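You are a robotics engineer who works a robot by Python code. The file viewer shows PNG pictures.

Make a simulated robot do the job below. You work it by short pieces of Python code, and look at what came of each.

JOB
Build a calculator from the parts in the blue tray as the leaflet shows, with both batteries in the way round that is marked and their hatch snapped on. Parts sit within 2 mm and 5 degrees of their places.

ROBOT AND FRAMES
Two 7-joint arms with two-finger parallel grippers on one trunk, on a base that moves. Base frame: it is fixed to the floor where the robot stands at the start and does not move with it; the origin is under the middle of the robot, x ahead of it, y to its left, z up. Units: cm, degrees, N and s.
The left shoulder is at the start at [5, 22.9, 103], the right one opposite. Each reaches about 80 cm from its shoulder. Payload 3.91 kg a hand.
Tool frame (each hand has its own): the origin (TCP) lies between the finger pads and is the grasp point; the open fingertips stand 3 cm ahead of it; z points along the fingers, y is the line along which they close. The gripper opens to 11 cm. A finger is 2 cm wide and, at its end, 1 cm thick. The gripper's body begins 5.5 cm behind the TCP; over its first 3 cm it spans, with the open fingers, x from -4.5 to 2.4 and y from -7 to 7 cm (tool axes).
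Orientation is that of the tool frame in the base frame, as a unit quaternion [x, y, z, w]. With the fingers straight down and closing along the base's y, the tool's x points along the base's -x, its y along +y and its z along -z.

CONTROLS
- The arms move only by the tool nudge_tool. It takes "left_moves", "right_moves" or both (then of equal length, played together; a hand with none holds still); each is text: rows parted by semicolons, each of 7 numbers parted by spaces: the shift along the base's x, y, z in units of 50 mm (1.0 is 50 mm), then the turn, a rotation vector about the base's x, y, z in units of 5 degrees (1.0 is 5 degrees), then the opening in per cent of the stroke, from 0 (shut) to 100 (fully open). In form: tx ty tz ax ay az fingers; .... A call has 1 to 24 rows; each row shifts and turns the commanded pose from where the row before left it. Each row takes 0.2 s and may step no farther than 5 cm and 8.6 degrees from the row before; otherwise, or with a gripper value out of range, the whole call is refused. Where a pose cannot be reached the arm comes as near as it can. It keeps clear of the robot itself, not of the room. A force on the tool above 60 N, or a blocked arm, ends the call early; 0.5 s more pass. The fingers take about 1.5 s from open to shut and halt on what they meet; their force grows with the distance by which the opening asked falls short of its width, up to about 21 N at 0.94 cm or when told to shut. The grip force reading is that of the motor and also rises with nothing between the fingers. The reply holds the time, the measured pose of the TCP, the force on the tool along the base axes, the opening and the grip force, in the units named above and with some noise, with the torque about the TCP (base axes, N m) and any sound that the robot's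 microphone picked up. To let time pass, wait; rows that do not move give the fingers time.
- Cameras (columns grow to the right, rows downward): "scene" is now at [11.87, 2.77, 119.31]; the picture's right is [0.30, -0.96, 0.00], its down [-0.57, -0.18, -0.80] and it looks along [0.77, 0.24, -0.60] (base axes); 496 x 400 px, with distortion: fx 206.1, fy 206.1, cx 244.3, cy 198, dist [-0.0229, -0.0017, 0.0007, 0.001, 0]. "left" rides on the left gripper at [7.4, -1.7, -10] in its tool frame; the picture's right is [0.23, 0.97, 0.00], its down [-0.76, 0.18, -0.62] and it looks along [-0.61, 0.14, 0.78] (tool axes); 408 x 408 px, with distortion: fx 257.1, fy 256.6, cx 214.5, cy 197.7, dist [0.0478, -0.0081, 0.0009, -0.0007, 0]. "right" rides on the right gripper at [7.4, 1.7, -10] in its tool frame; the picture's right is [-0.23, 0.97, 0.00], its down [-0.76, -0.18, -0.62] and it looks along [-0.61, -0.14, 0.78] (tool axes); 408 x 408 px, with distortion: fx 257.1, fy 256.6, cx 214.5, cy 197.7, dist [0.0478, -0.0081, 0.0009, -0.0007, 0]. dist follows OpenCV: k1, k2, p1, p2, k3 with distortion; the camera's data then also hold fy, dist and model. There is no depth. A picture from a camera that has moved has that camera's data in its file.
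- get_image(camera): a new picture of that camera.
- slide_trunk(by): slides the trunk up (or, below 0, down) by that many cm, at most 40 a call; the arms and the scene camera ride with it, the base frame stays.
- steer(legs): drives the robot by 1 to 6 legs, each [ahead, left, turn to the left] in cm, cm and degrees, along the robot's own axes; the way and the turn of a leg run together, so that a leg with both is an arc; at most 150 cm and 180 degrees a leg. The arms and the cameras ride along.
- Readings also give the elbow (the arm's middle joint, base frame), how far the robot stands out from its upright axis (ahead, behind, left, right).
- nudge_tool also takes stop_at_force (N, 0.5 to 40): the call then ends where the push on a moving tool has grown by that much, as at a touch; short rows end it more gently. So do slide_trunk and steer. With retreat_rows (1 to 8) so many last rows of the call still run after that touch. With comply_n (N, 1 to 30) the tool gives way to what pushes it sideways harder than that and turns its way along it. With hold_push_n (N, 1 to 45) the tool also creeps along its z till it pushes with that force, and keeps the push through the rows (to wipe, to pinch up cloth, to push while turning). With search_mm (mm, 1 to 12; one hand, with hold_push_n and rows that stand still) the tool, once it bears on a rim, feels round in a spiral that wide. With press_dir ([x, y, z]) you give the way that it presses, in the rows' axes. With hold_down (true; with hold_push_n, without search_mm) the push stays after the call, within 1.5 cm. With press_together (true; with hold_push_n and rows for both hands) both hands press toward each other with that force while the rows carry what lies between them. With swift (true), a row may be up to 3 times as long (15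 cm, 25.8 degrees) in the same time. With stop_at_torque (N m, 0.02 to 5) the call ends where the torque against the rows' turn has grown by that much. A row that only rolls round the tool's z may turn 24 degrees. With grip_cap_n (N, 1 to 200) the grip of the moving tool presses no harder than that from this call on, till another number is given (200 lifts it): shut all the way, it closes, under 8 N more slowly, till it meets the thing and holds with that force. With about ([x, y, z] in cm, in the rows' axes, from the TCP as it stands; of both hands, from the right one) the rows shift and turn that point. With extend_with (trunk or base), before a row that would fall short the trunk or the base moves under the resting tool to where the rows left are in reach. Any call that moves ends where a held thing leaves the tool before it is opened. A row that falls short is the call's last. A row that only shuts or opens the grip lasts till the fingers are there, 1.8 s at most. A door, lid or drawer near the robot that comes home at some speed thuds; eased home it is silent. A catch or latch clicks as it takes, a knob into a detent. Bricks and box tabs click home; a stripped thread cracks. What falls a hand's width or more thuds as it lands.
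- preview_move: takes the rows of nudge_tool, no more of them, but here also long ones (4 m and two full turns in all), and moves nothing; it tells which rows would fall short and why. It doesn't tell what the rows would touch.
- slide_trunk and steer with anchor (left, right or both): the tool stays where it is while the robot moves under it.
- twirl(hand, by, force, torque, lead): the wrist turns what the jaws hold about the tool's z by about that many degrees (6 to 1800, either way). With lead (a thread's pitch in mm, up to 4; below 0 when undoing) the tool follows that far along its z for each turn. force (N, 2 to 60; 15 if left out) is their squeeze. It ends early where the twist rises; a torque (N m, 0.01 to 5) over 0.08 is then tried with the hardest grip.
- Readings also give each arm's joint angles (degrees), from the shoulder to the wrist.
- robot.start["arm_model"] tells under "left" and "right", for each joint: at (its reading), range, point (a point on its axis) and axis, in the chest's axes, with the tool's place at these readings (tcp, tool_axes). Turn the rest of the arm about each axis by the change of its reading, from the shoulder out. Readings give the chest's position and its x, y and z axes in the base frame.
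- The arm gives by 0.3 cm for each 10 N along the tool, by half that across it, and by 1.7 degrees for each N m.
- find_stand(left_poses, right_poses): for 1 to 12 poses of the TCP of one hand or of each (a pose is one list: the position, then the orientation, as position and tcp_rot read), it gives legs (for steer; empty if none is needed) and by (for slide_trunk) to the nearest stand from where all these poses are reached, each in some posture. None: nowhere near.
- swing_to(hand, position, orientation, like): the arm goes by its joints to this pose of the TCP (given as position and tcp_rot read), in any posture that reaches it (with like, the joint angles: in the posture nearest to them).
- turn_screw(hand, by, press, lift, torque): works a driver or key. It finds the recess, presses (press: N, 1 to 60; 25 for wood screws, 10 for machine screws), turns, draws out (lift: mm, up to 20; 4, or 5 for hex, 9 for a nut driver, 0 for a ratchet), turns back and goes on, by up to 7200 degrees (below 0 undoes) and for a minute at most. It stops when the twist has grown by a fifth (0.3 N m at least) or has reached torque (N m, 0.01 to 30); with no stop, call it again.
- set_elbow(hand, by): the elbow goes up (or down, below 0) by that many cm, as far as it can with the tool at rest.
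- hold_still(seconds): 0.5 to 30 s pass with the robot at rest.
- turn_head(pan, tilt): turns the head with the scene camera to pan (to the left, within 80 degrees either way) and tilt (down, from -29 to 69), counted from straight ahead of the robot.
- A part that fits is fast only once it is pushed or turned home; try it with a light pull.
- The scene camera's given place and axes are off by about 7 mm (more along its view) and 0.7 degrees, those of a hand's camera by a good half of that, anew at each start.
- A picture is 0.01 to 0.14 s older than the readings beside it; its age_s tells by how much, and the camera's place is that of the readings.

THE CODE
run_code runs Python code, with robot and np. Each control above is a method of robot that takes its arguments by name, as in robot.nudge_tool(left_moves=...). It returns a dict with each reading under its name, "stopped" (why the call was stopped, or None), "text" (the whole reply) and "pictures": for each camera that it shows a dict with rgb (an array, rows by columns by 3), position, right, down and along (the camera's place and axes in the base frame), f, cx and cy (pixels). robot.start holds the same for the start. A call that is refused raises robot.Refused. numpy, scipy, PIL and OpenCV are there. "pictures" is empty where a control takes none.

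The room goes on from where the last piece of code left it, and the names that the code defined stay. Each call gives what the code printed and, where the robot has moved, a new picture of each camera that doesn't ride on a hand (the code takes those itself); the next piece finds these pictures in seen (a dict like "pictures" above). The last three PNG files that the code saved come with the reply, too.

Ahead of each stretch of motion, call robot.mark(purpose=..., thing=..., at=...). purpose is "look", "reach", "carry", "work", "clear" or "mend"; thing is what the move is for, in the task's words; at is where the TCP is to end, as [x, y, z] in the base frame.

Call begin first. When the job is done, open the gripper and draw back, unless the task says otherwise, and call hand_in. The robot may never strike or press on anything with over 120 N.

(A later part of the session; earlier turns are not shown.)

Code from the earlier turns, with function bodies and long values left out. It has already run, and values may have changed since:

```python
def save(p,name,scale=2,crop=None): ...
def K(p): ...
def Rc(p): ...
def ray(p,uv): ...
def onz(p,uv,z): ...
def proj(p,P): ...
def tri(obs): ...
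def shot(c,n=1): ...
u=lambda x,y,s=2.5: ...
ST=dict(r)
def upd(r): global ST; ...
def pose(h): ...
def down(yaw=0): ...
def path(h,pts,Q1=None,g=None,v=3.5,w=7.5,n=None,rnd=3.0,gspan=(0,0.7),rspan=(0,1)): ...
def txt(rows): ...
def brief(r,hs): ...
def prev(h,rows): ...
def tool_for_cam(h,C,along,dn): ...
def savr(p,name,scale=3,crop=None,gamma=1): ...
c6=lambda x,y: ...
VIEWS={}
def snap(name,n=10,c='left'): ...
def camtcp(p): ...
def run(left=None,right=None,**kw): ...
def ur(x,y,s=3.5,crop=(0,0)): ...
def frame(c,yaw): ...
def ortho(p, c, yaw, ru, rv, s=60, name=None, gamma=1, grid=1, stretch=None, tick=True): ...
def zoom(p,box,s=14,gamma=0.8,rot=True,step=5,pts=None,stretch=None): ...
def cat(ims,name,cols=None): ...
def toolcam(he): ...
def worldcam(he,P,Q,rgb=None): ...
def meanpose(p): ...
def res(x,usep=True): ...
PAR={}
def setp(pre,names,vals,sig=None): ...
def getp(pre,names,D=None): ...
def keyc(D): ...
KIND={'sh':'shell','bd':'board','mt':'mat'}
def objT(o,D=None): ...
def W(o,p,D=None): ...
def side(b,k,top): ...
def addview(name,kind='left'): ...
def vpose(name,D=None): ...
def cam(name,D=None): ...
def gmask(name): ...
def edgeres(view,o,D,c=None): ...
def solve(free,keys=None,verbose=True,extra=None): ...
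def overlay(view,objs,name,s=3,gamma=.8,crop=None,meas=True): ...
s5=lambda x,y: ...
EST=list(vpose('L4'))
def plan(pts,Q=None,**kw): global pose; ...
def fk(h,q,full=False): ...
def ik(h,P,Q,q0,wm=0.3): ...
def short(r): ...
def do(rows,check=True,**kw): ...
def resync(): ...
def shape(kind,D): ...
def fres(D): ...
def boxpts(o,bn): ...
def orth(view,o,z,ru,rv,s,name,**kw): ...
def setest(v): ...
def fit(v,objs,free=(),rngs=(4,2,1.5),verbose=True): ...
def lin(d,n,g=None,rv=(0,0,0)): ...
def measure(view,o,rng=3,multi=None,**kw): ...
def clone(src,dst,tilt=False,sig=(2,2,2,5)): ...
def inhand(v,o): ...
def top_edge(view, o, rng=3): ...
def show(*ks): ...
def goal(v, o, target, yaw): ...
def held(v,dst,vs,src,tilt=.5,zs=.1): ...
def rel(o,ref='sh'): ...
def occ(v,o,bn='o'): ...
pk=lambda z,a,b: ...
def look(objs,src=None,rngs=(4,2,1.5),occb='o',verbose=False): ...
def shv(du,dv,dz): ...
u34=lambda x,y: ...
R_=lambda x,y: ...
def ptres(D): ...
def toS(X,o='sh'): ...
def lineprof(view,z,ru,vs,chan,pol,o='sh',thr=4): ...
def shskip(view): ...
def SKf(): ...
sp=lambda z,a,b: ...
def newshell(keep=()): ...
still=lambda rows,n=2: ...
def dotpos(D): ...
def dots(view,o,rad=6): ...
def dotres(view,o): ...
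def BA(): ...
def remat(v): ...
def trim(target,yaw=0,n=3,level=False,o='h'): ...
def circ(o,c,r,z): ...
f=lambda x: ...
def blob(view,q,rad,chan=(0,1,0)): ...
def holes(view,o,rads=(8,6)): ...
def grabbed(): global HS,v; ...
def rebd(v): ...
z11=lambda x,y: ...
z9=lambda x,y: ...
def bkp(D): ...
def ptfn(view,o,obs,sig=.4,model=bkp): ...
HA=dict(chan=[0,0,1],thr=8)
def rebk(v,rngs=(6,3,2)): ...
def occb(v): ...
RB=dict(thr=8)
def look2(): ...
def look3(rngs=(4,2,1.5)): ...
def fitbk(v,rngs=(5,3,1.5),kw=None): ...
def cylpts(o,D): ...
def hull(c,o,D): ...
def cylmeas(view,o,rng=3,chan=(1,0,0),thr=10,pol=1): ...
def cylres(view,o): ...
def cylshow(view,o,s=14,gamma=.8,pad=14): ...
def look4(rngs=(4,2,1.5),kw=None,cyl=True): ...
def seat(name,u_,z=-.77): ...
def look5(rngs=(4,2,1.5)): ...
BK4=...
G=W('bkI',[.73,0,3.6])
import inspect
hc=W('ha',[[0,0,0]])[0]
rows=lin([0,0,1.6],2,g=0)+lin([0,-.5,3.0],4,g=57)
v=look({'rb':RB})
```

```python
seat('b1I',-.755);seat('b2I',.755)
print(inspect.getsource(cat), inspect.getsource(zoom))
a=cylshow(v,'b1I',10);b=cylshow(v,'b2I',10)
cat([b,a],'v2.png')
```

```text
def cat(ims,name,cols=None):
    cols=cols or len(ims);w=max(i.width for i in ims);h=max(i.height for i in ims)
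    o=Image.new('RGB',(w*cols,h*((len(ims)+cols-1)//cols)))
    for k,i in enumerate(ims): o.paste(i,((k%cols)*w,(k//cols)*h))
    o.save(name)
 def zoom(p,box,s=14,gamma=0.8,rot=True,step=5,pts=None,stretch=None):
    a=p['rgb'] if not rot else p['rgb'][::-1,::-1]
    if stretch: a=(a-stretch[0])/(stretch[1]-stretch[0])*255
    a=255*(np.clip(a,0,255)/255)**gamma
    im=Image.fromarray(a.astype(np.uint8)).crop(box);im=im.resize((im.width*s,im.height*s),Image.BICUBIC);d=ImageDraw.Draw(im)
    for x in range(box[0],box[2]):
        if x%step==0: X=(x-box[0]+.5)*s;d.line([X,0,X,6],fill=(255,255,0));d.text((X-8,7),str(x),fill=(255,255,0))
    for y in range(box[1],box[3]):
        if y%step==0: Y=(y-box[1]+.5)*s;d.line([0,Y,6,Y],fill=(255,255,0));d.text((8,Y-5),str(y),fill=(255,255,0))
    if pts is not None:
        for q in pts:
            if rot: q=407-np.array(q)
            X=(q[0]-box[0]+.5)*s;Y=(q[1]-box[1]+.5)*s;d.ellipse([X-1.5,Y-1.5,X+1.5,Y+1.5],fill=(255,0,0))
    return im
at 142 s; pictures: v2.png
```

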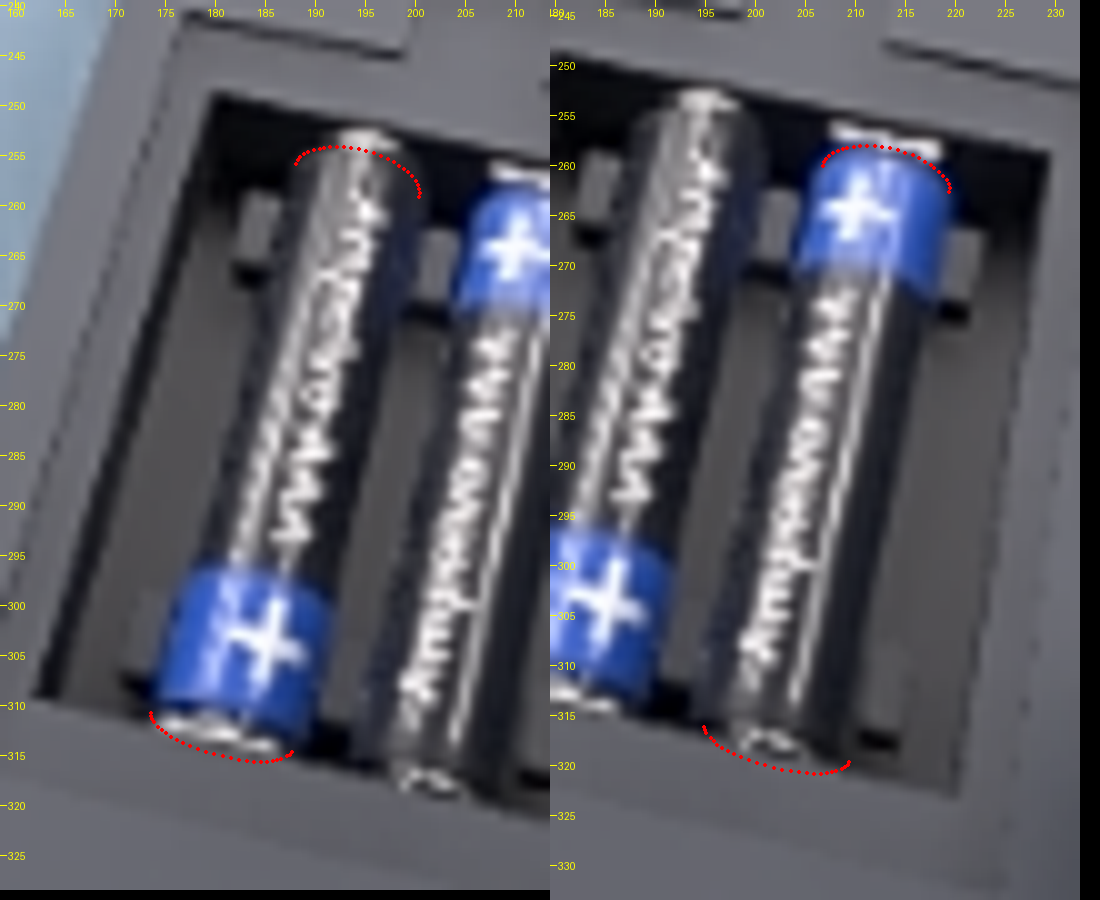

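```python
robot.mark(purpose='reach',thing='hatch',at=[79.6,0.39,78.1])
Qh=down(265.27)
rows=plan([[79.6,0.39,83.0],[79.6,0.39,79.9]],Qh,v=3.5,rnd=3)
r=do(still(rows,2))
v=look({'ha':HA});print(v,EST[0],ST['left_grip_width']);show('ha')
overlay(v,['ha'],'v1.png',3.4,crop=(0,140,408,408))
savr(VIEWS[v],'v2.png',8,(120,220,280,340),0.7)
```

```text
left P [79.64  0.51 79.72] ypr [-94.8   0.    0. ] F [-0.6, 0.4, -0.3] T [0.01, -0.02, 0.0] w 6.29 gf 0.0 q [92.5, -3.1, -102.2, 66.9, -82.8, 79.8, 154.2] elb [67.29, 27.48, 103.95]
t 143.9 stopped: None {'left_mean force': [-0.06, -0.01, -0.43], 'right_mean force': [-0.01, -0.11, -0.25], "left joints allow a turn about the tool's z of": [320.0, -20.0]}
L75 cam in tool [  7.26   -1.741 -10.05 ] read-cmd [-0.022 -0.04   0.009] camtcp-cmd [-0.034 -0.171  0.009] rot [-0.015 -0.457 -0.063]
vis pose [79.594  0.539 79.691] [-94.729   0.072   0.084] vis-est [-0.006  0.149 -0.209] vis-cmd [-0.069 -0.011 -0.02 ]
L75 [79.594  0.539 79.691] 6.29
ha {'x': 79.597, 'y': 0.391, 'z': 75.283, 'yaw': -4.734}
at 144 s; pictures: scene, v1.png, v2.png
```

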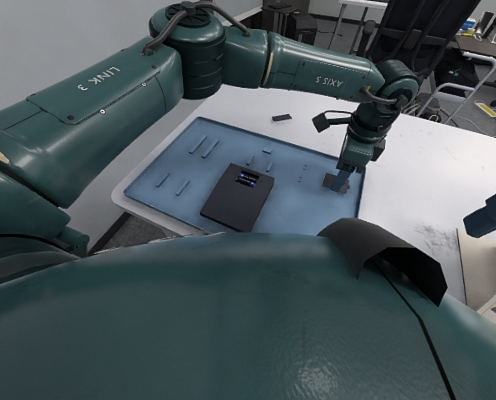

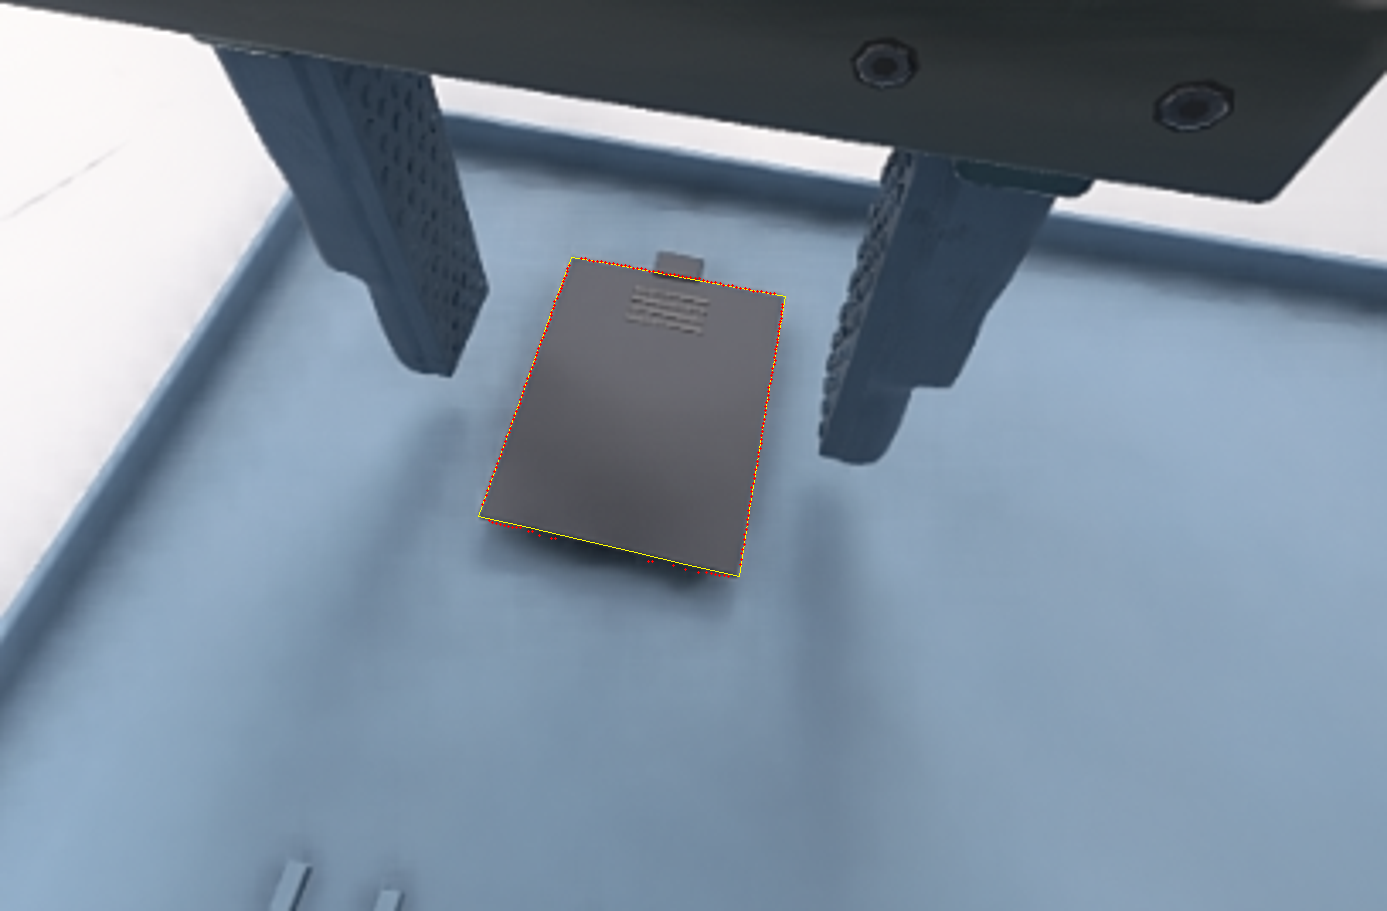

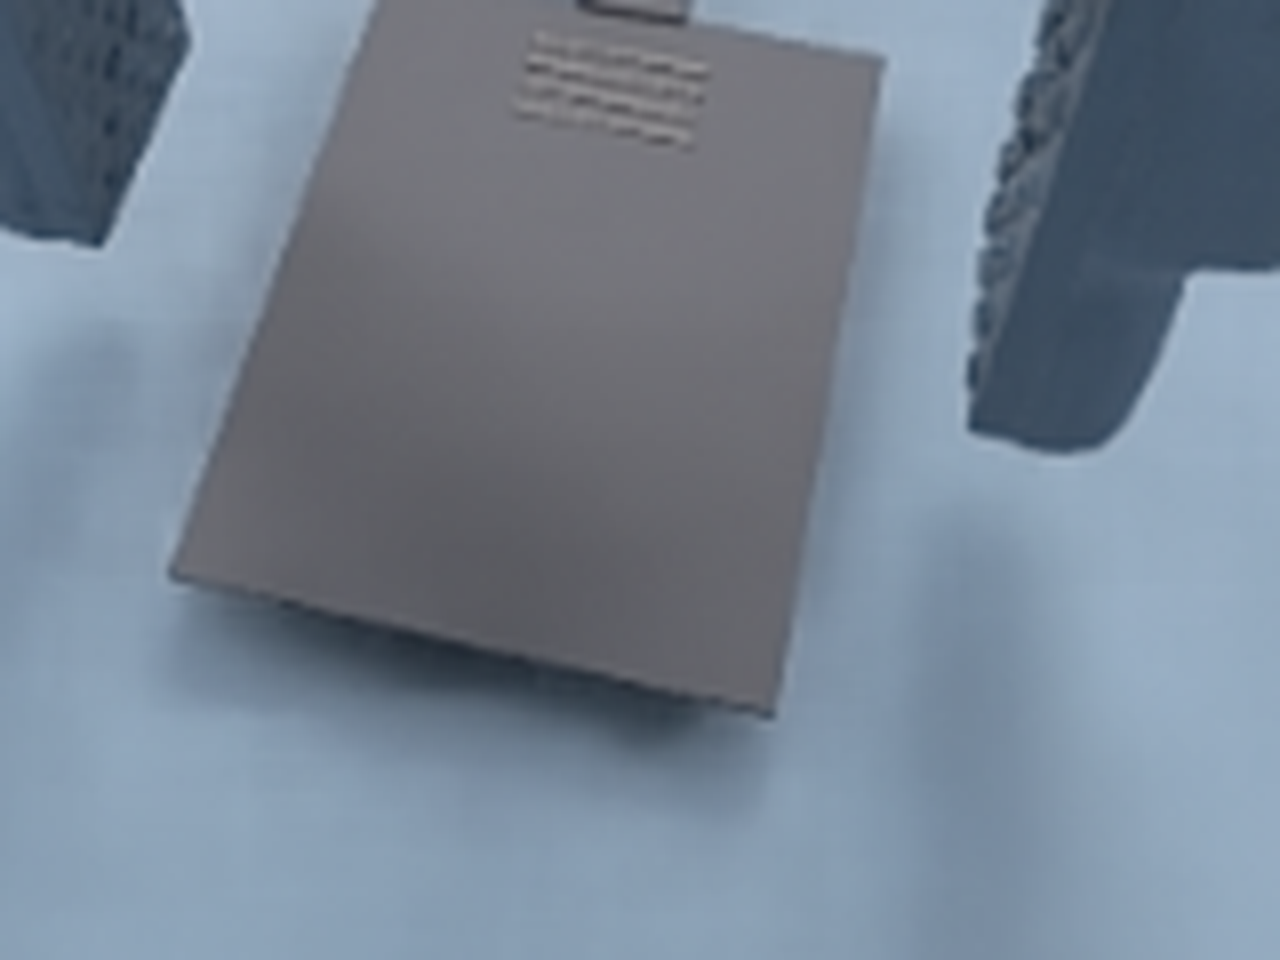

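```python
rows=plan([[79.595,0.37,78.14]],Qh,g=49,n=5)
r=do(still(rows,2))
v=look(None)
savr(VIEWS[v],'v2.png',3.4,(0,140,408,408),0.7)
```

```text
left P [79.79  0.13 78.35] ypr [-94.8   0.    0. ] F [-0.3, 0.0, 0.4] T [0.01, 0.01, -0.02] w 5.47 gf 0.0 q [91.0, -4.0, -103.0, 65.6, -83.6, 78.6, 153.9] elb [67.3, 26.72, 103.22]
t 145.4 stopped: None {'left_mean force': [-0.27, 0.13, -0.13], 'right_mean force': [0.06, 0.36, -0.12], "left joints allow a turn about the tool's z of": [320.0, -20.0]}
L76 cam in tool [  7.45   -1.868 -10.02 ] read-cmd [ 0.126 -0.251  0.19 ] camtcp-cmd [-0.004 -0.152  0.137] rot [ 0.206 -0.421  0.043]
at 145 s; pictures: scene, v2.png
```

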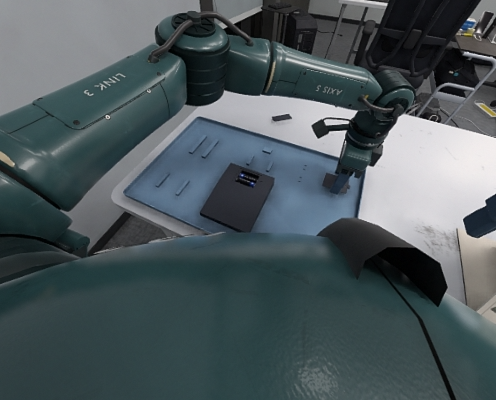

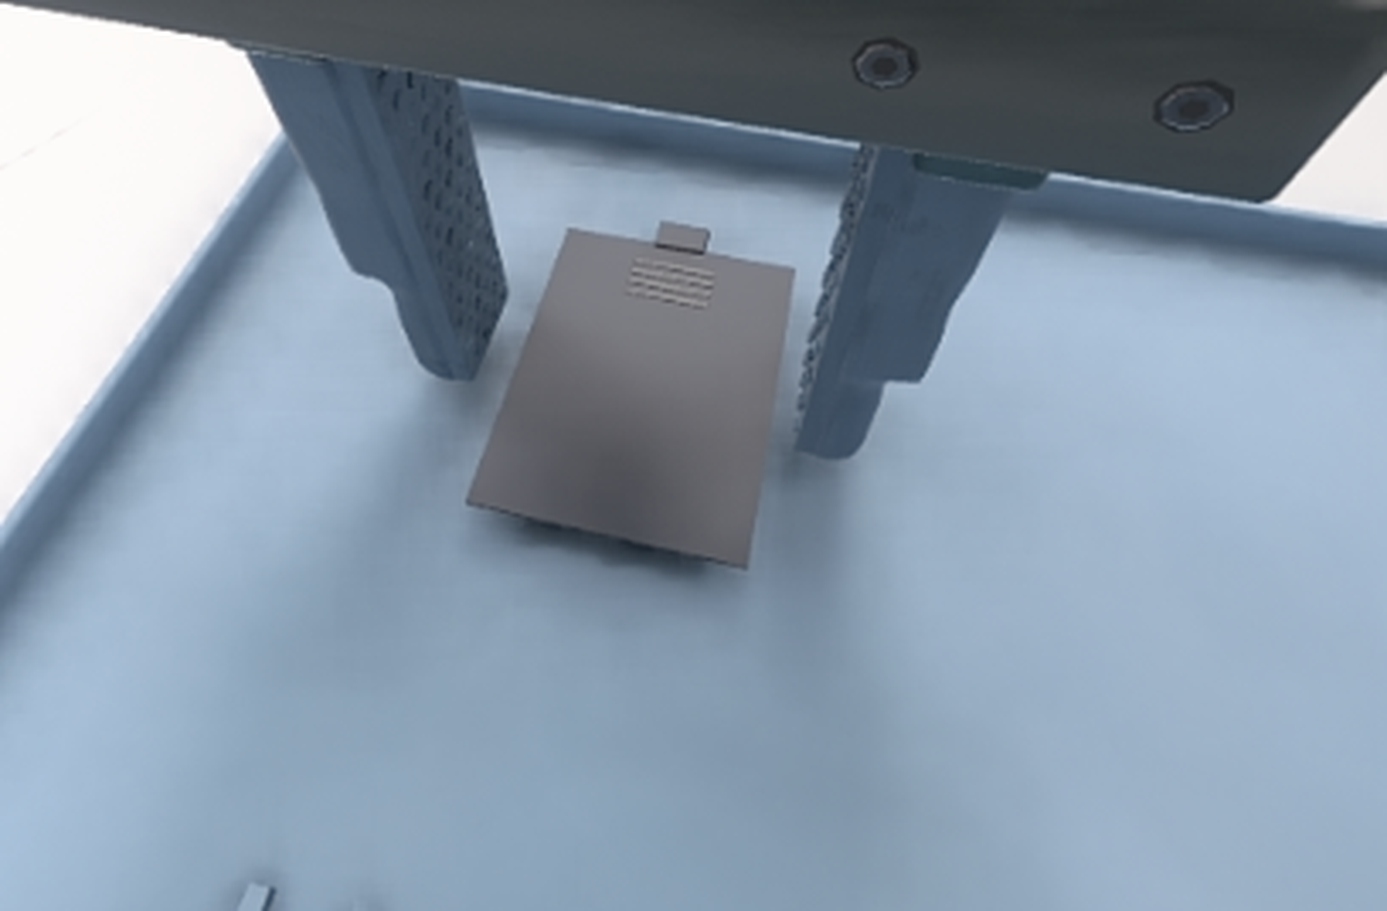

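```python
fit(v,{'ha':HA},verbose=False);setest(v);print(inhand(v,'ha')[0], toS(EST[0],'ha')-[0,0,3])
overlay(v,['ha'],'v1.png',6,crop=(110,190,280,330))
for k in ['dp','di','so','sc']:
    pass
print([k for k in KIND])
```

```text
vis pose [79.681  0.257 78.312] [-94.669   0.129   0.017] vis-est [-0.044  0.078 -0.012] vis-cmd [ 0.017 -0.124  0.152]
[ 0.119 -0.095  3.029] [ 0.094 -0.126  0.029]
['sh', 'bd', 'mt', 'dp', 'rb', 'dp9', 'dp10', 'h', 'dpI', 'so', 'soH', 'soI', 'sh0', 'mtH', 'mtI', 'bdH', 'bdI', 'bk', 'ha', 'bkH', 'sh1', 'bkI', 'bH']
at 145 s; pictures: v1.png
```

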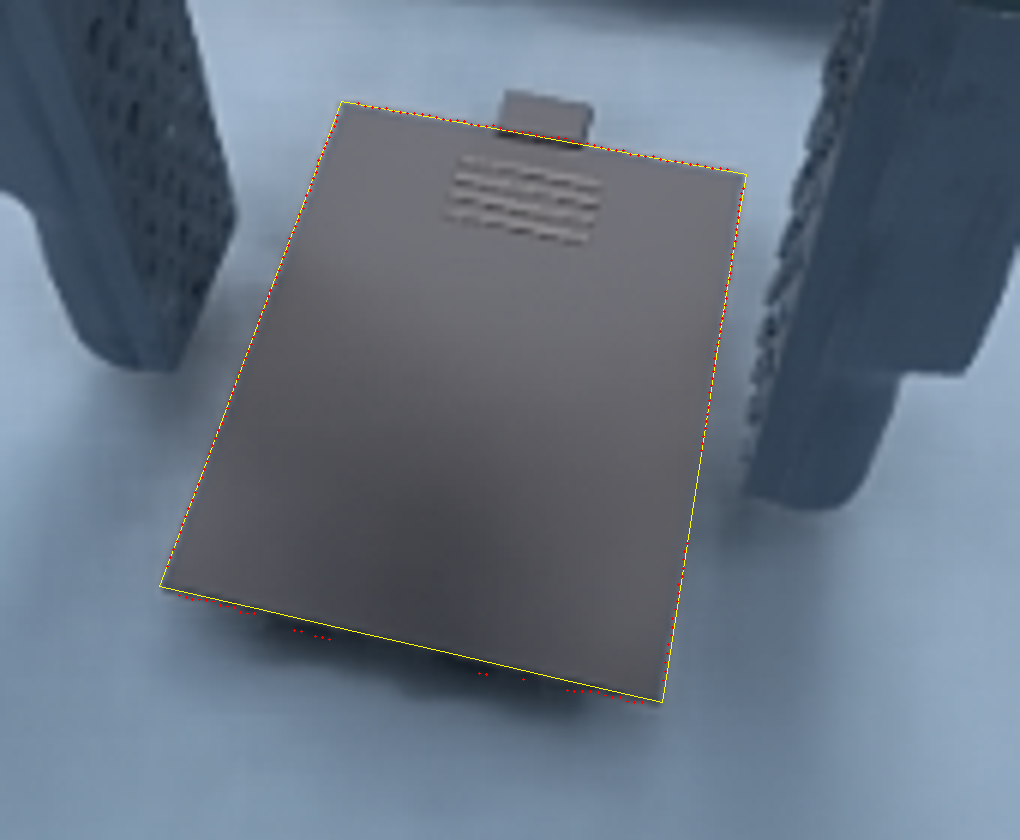

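```python
rows=lin([-.06,.08,-.22],1,g=49)
r=do(still(rows,2))
v=look({'ha':HA});print(inhand(v,'ha')[0], toS(EST[0],'ha')-[0,0,3])
```

```text
left P [79.63  0.29 77.93] ypr [-94.8   0.    0. ] F [0.4, 0.8, 0.1] T [0.03, -0.01, -0.02] w 5.47 gf 0.1 q [90.8, -3.8, -103.2, 65.8, -83.8, 78.3, 154.0] elb [67.26, 27.04, 102.94]
t 146.1 stopped: None {'left_mean force': [-0.18, -0.12, -0.25], 'right_mean force': [-0.1, 0.21, 0.45], "left joints allow a turn about the tool's z of": [320.0, -20.0]}
L77 cam in tool [  7.519  -1.643 -10.18 ] read-cmd [ 0.026 -0.171 -0.01 ] camtcp-cmd [ 0.125 -0.041  0.111] rot [ 0.1   -0.411  0.048]
vis pose [79.64   0.378 77.999] [-94.664   0.071   0.017] vis-est [ 0.02   0.04  -0.093] vis-cmd [ 0.037 -0.084  0.059]
[ 0.006 -0.045  2.716] [ 0.044 -0.009 -0.284]
at 146 s; pictures: scene
```

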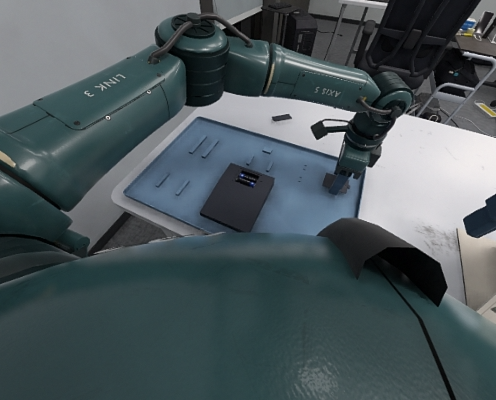

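```python
rows=lin([-.03,0,.07],1,g=46)+[[0]*6+[0]]*3
r=do(rows,grip_cap_n=8)
v=look(None)
clone('ha','haH',tilt=2,sig=.3) if True else None
savr(VIEWS[v],'v2.png',6,(110,190,280,330),0.7)
```

```text
left P [79.5   0.3  78.13] ypr [-94.8   0.    0. ] F [0.0, 0.9, -0.2] T [0.0, 0.02, -0.02] w 4.57 gf 8.0 q [90.9, -3.9, -103.1, 65.9, -83.8, 78.4, 154.1] elb [67.26, 27.04, 102.94]
t 147.5 stopped: None {'left_mean force': [0.11, 0.02, -0.06], 'right_mean force': [0.21, 0.12, 0.1], "left joints allow a turn about the tool's z of": [320.0, -20.0]}
L78 cam in tool [  7.282  -1.723 -10.08 ] read-cmd [-0.074 -0.161  0.12 ] camtcp-cmd [-0.096 -0.283  0.155] rot [-0.021 -0.348 -0.031]
at 148 s; pictures: scene, v2.png
```

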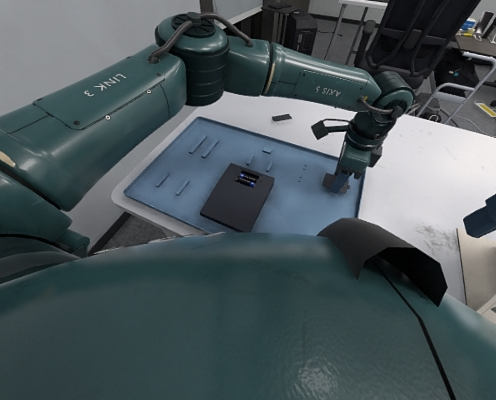

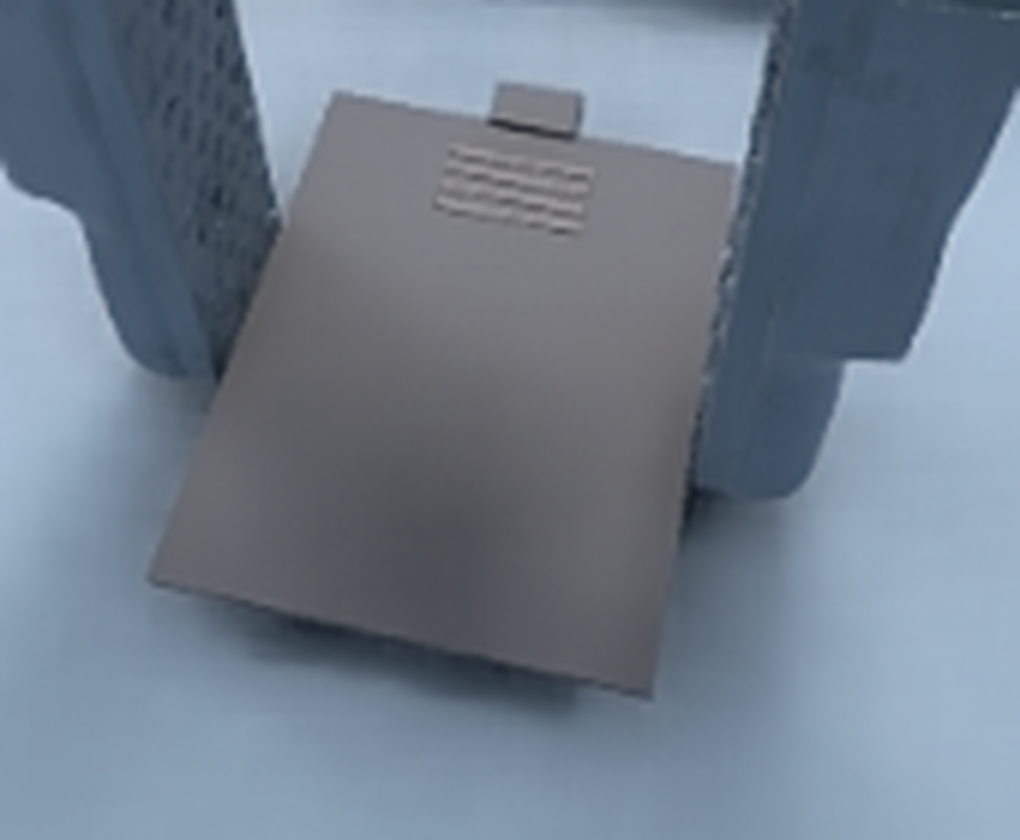

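```python
clone('ha','haH',tilt=(.3,.3),sig=(1,1,1,3))
for g in (4,2,1.5): measure(v,'haH',g,**HA);solve(['haH'],[(v,'haH')],verbose=False)
t,R=inhand(v,'haH');print(t,(down(265.27)*R).as_euler('ZYX',degrees=True))
overlay(v,['haH'],'v1.png',6,crop=(110,190,280,330))
HS=(v,'haH')
G,Q=goal(*HS,W('bkI',[0,0,1.5]),PAR['bkI.yaw']);print(G,(Q*down().inv()).as_euler('ZYX',degrees=True))
```

```text
[ 0.15  -0.009  2.83 ] [-4.928  0.069 -0.138]
[71.765 20.668 81.538] [-94.616   0.138   0.07 ]
at 148 s; pictures: v1.png
```

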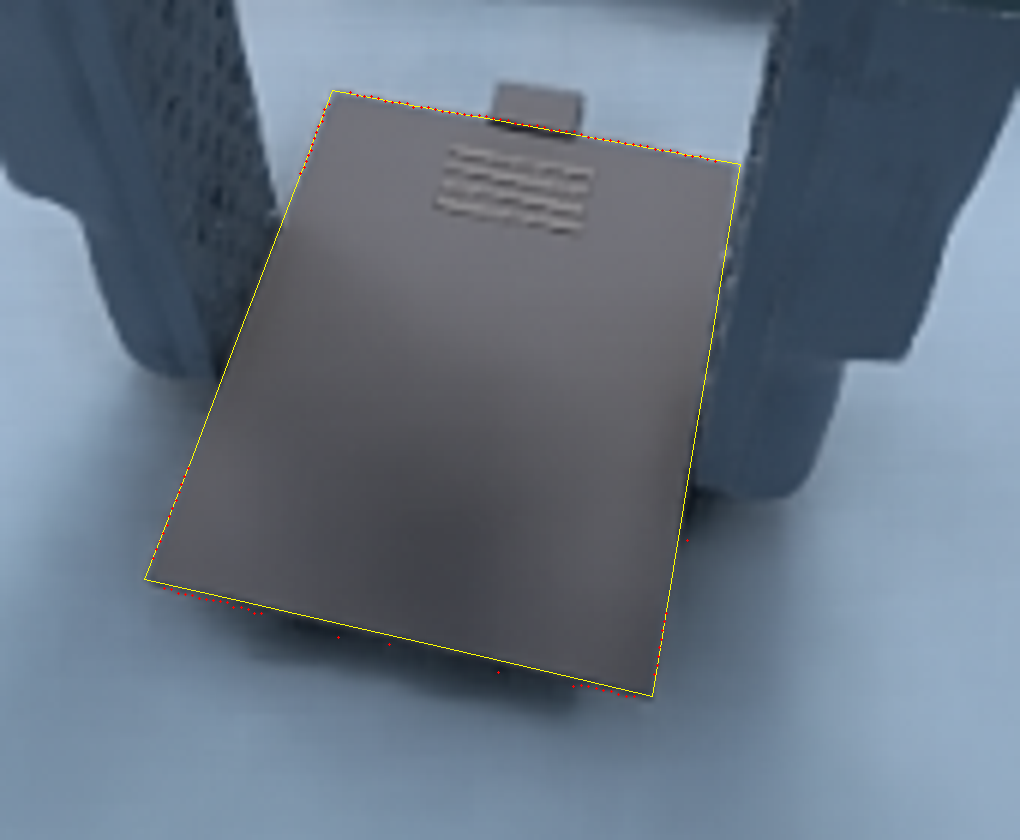

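```python
robot.mark(purpose='carry',thing='hatch',at=[71.77,20.67,80.25])
P0=EST[0].copy()
rows=plan([P0+[0,0,5.2],[G[0],G[1],83.3],G+[0,0,.1]],Q,v=3.2,rnd=2.5)
r=do(still(rows,2))
v=look({'rb':RB})
savr(VIEWS[v],'v1.png',3.4,(0,140,408,408),0.7)
```

```text
left P [71.68 20.77 81.44] ypr [-94.8   0.    0. ] F [0.0, 0.2, -0.8] T [-0.01, 0.03, -0.01] w 4.57 gf 7.5 q [99.5, 37.8, -105.8, 113.3, -87.0, 78.1, 159.3] elb [61.74, 48.07, 106.56]
t 150.2 stopped: None {'left_mean force': [0.03, -0.01, -0.48], 'right_mean force': [0.01, 0.27, 0.44], "left joints allow a turn about the tool's z of": [330.0, -10.0]}
L79 cam in tool [ 7.329 -1.757 -9.96 ] read-cmd [-0.17 -0.12 -0.06] camtcp-cmd [-0.212 -0.176 -0.155] rot [-0.087 -0.296 -0.115]
vis pose [71.685 20.795 81.369] [-94.691   0.056   0.02 ] vis-est [-0.08   0.128 -0.269] vis-cmd [-0.165 -0.095 -0.131]
at 150 s; pictures: scene, v1.png
```

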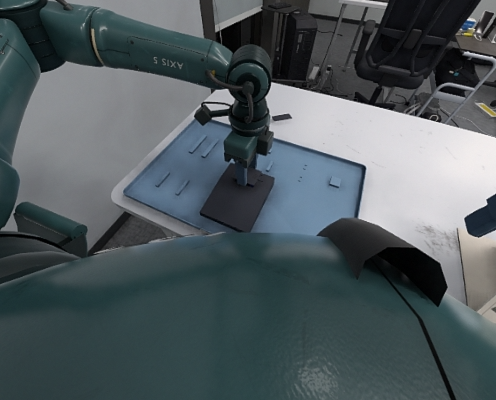

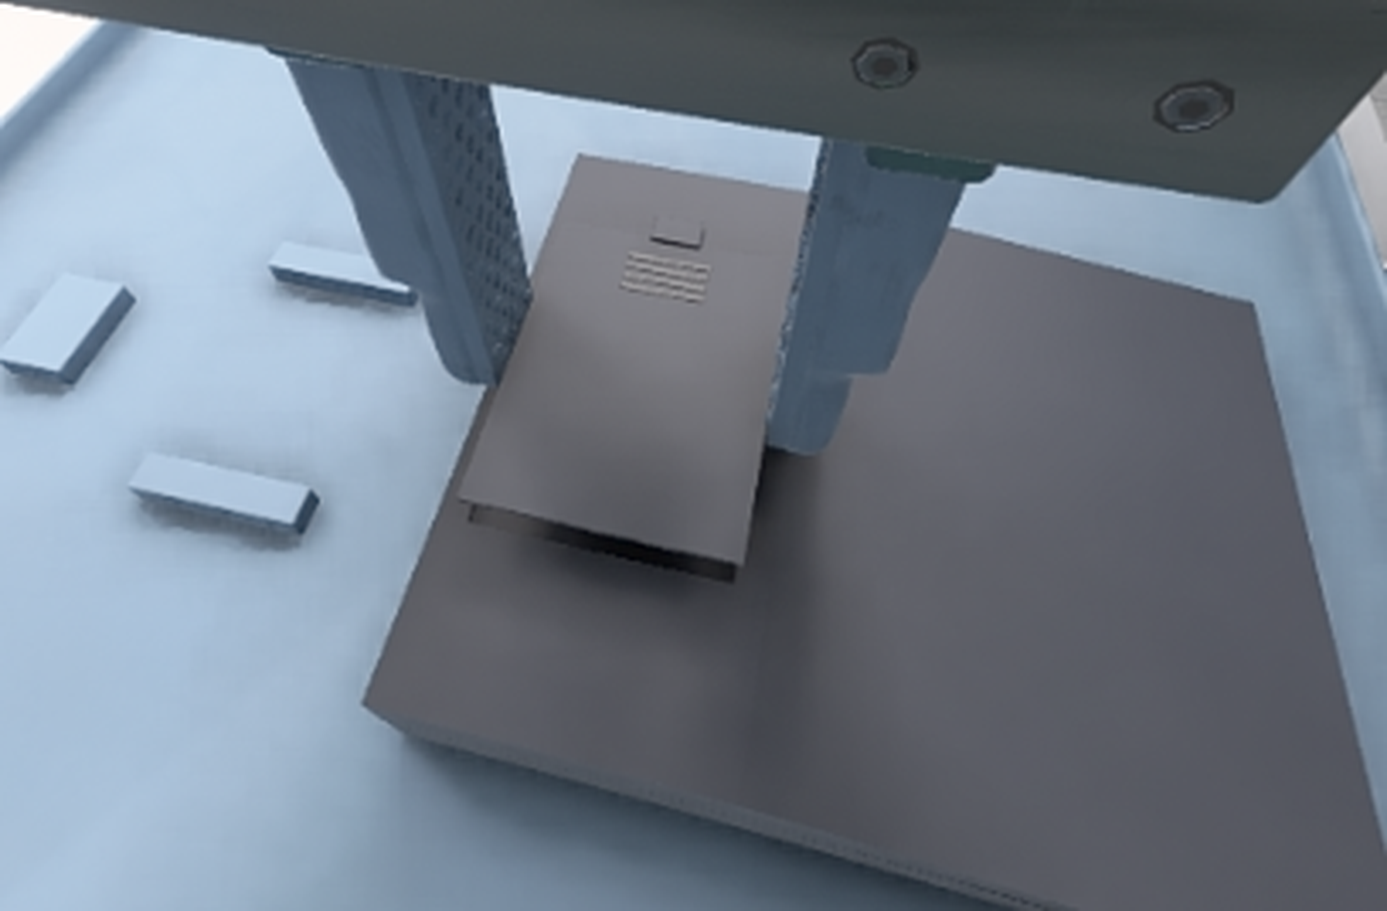

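```python
import pprint
print(KIND['bkI'],KIND['ha'])
print({k:round(x,3) for k,x in PAR.items() if k.startswith('bk.') or k.startswith('ha.')})
held(v,'h',*HS);occ(v,'h',list(MODEL[KIND['h']](PAR).keys())[0]) if 'MODEL' in globals() else None
```

```text
back hatch
{'bk.x': np.float64(70.092), 'bk.y': np.float64(3.798), 'bk.z': np.float64(76.186), 'bk.yaw': np.float64(-4.703), 'bk.pitch': np.float64(0.015), 'bk.roll': np.float64(-0.003), 'ha.x': np.float64(79.597), 'ha.y': np.float64(0.391), 'ha.z': np.float64(75.283), 'ha.yaw': np.float64(-4.734)}
at 150 s; pictures: none, as the robot has not moved
```

```python
pprint.pprint(shape('back',PAR));pprint.pprint(shape('hatch',PAR))
hb=list(shape('hatch',PAR))[0]
BK5={'only':['top','low'],'skip':[('top',2),('top',1),('low',0),('low',1),('low',3)],'chan':[0,0,1],'thr':8}
def fit6(v,kw,rngs=(4,2,1.5)):
    held(v,'h',*HS);occ(v,'h',hb)
    for g in rngs:
        measure(v,'bkI',g,**kw);measure(v,'rb',g,**RB);solve([v],[(v,'bkI'),(v,'rb')],verbose=False)
    setest(v);held(v,'h',*HS);d,e=rel('h','bkI');print('in bay',d,e,'tip z',toS(EST[0],'bkI')[2]-3);return d,e
d,e=fit6(v,BK5)
overlay(v,['bkI','rb','h'],'v1.png',3.4,crop=(0,140,408,408))
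overlay(v,['bkI','h'],'v2.png',10,crop=(120,260,240,330))
```

```text
{'bay': (0,
         0,
         np.float64(1.9811724419036854),
         np.float64(2.3552616249253675),
         np.float64(-1.2930681750378),
         np.float64(-0.19323613142200688),
         'top',
         -1),
 'low': (np.float64(-4.691549387116975),
         0,
         np.float64(7.585426547605654),
         np.float64(5.874614501036091),
         np.float64(-1.4808573915326526),
         np.float64(-1.2745151450813612),
         'solid',
         -1),
 'rec': (0,
         0,
         np.float64(2.3048663365070716),
         np.float64(2.9138443762366055),
         np.float64(-0.19323613142200688),
         0,
         'top',
         -1),
 'top': (np.float64(0.016744606764200753),
         0,
         np.float64(2.877132553724478),
         np.float64(5.874614501036091),
         np.float64(-1.4808573915326526),
         0,
         'solid',
         -1)}
{'o': (0,
       0,
       np.float64(2.3105889930525154),
       np.float64(2.9039694767689497),
       -0.15,
       0,
       'solid',
       -1)}
in bay [-0.085  0.117  1.345] [-0.074  0.132 -0.089] tip z 1.1755454002672563
at 150 s; pictures: v1.png, v2.png
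```

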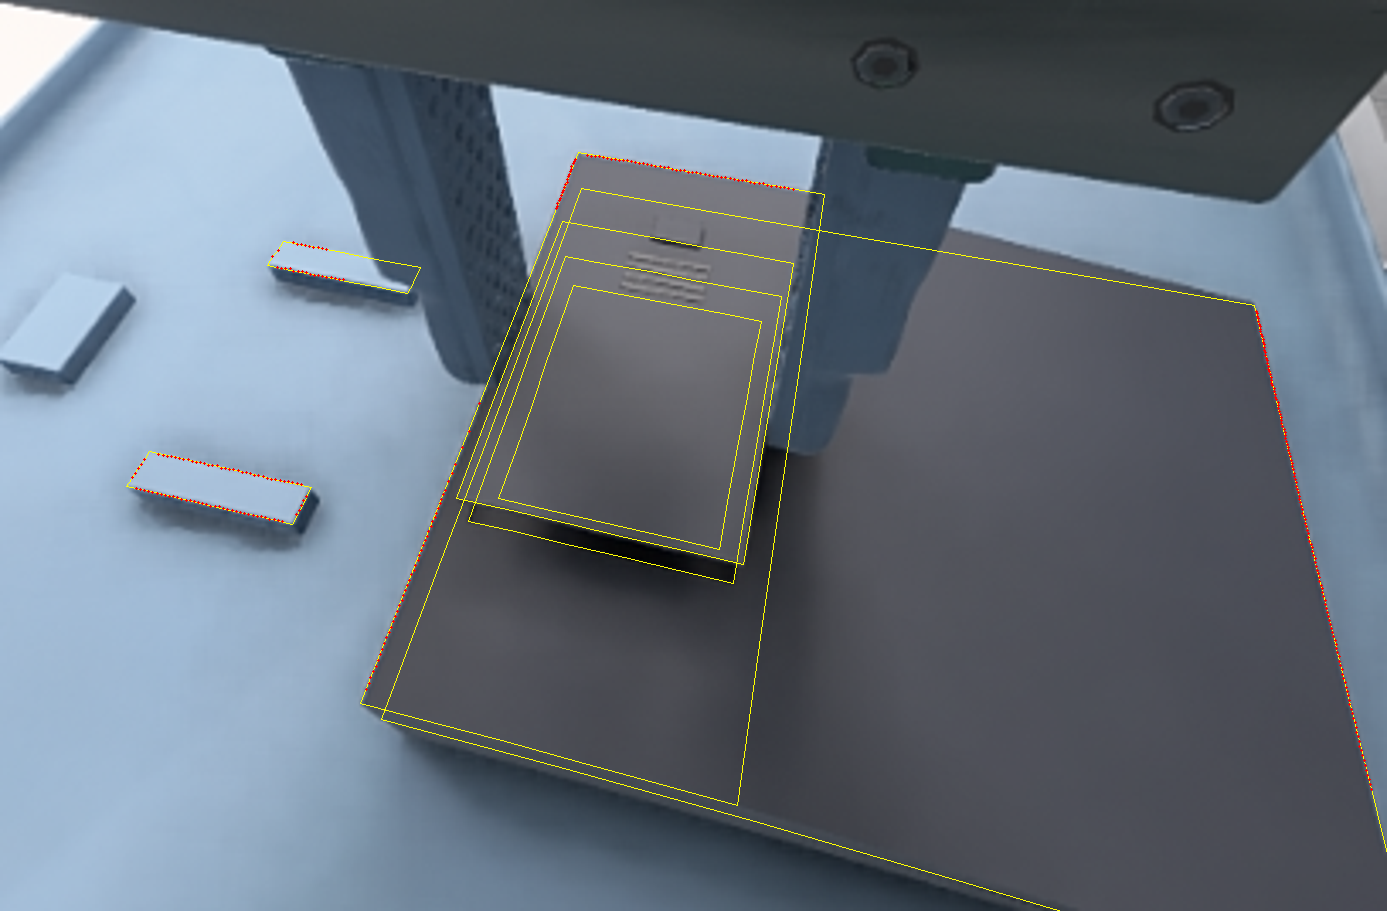

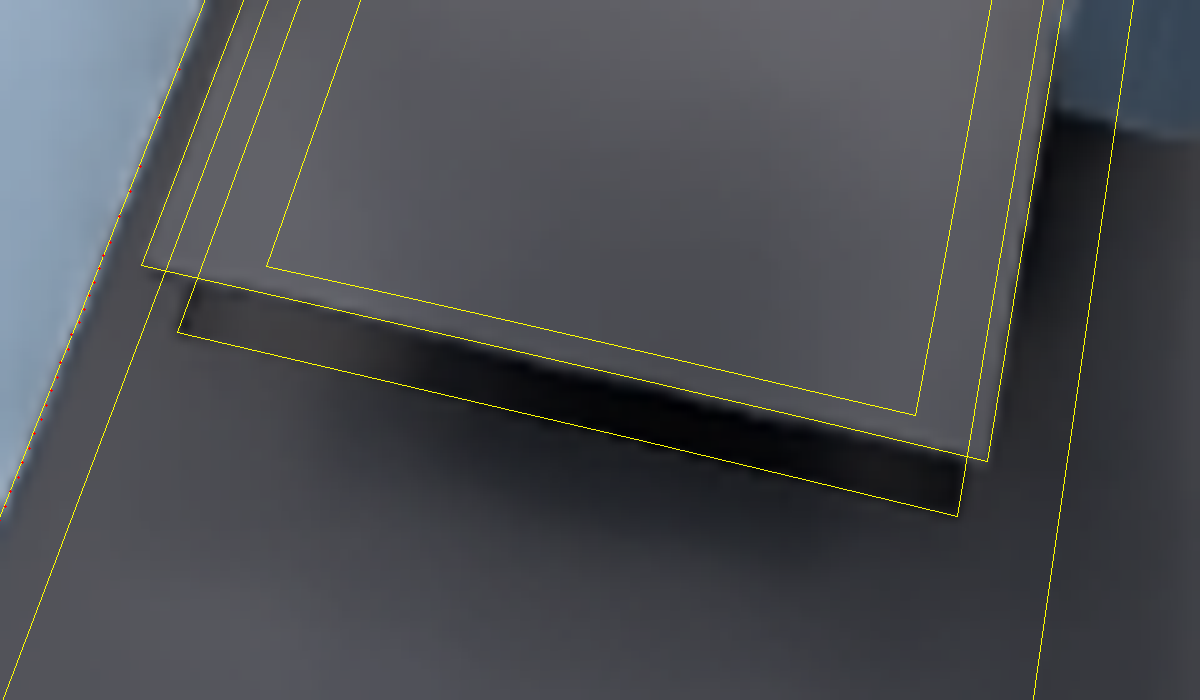

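```python
bv=lambda du,dv,dz: objT('bkI')[1]@np.array([du,dv,dz])
rows=lin(bv(.07,-.10,-.97),4,g=0)
r=do(still(rows,2))
v=look({'rb':RB});d,e=fit6(v,BK5)
overlay(v,['bkI','h'],'v1.png',10,crop=(120,250,240,320))
savr(VIEWS[v],'v2.png',8,(120,190,250,320),0.6)
```

```text
left P [71.78 20.56 80.53] ypr [-94.8   0.    0. ] F [0.0, -0.9, -0.1] T [-0.01, -0.04, -0.02] w 4.57 gf 8.4 q [98.5, 37.2, -106.2, 112.7, -87.9, 77.3, 159.4] elb [62.06, 48.35, 106.1]
t 151.5 stopped: None {'left_mean force': [-0.03, 0.01, 0.08], 'right_mean force': [0.11, 0.17, 0.2], "left joints allow a turn about the tool's z of": [330.0, -10.0]}
L80 cam in tool [ 7.447 -1.667 -9.98 ] read-cmd [-0.132 -0.224 -0.   ] camtcp-cmd [-0.076 -0.175 -0.073] rot [-0.112 -0.264 -0.088]
vis pose [71.852 20.606 80.525] [-94.677   0.021   0.037] vis-est [ 0.093 -0.084  0.111] vis-cmd [-0.06  -0.179 -0.006]
in bay [ 0.087 -0.056  0.51 ] [-0.065  0.116 -0.115] tip z 0.3407570027480795
at 152 s; pictures: scene, v1.png, v2.png
```

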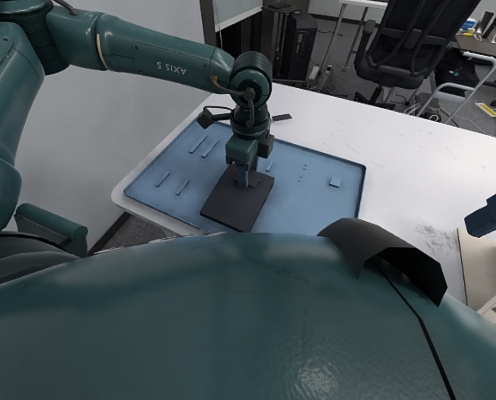

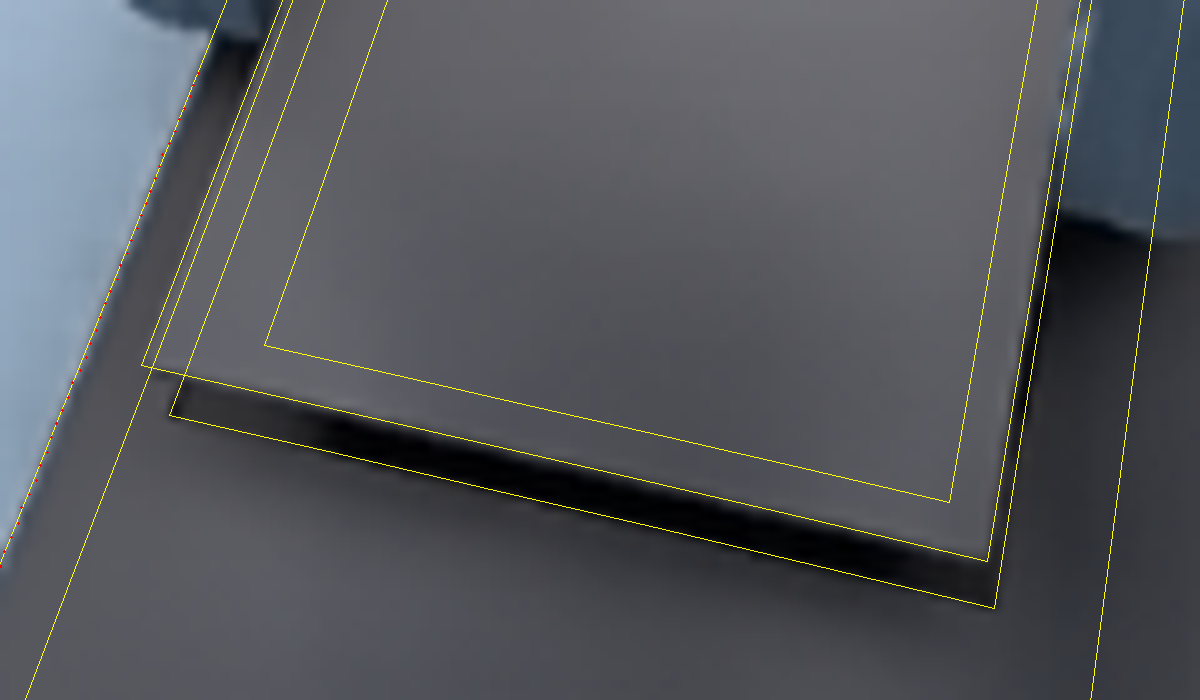

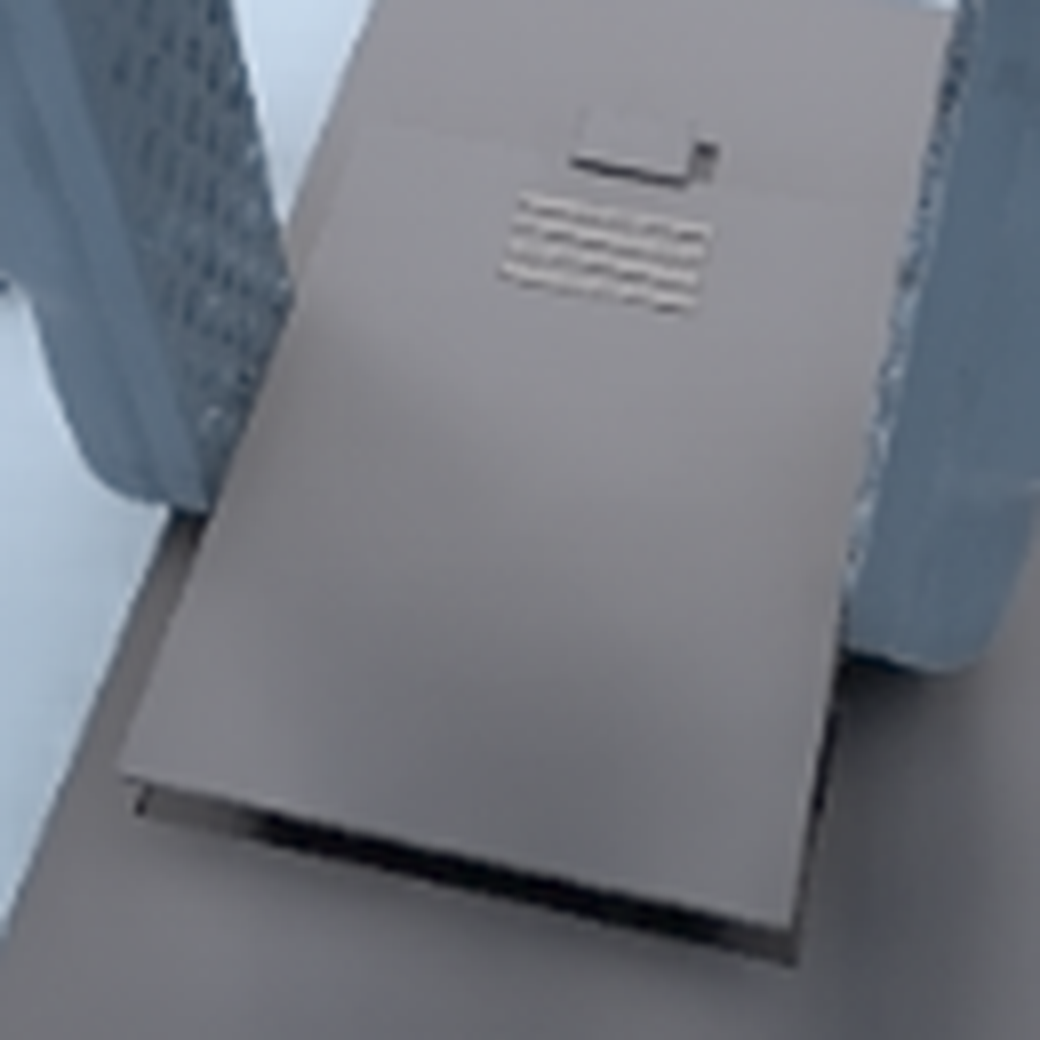

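```python
rows=lin(bv(-.08,.045,-.25),1,g=0)
r=do(still(rows,2))
v=look({'rb':RB});d,e=fit6(v,BK5)
overlay(v,['bkI','h'],'v1.png',10,crop=(120,250,240,320))
savr(VIEWS[v],'v2.png',8,(120,190,250,320),0.6)
```

```text
left P [71.72 20.63 80.39] ypr [-94.8   0.    0. ] F [-0.2, 0.5, 0.5] T [-0.03, -0.02, -0.01] w 4.57 gf 8.2 q [98.4, 37.3, -106.3, 112.9, -88.2, 77.2, 159.5] elb [61.95, 48.43, 105.99]
t 152.2 stopped: None {'left_mean force': [-0.17, 0.03, 0.09], 'right_mean force': [0.0, 0.19, 0.18], "left joints allow a turn about the tool's z of": [330.0, -10.0]}
L81 cam in tool [  7.346  -1.668 -10.22 ] read-cmd [-0.116 -0.206  0.11 ] camtcp-cmd [-0.062 -0.273  0.291] rot [-0.203 -0.345 -0.134]
vis pose [71.733 20.643 80.407] [-94.675  -0.01    0.011] vis-est [-0.045 -0.019  0.109] vis-cmd [-0.103 -0.193  0.127]
in bay [-0.024 -0.035  0.372] [-0.07   0.113 -0.148] tip z 0.20228557353028753
at 152 s; pictures: scene, v1.png, v2.png
```

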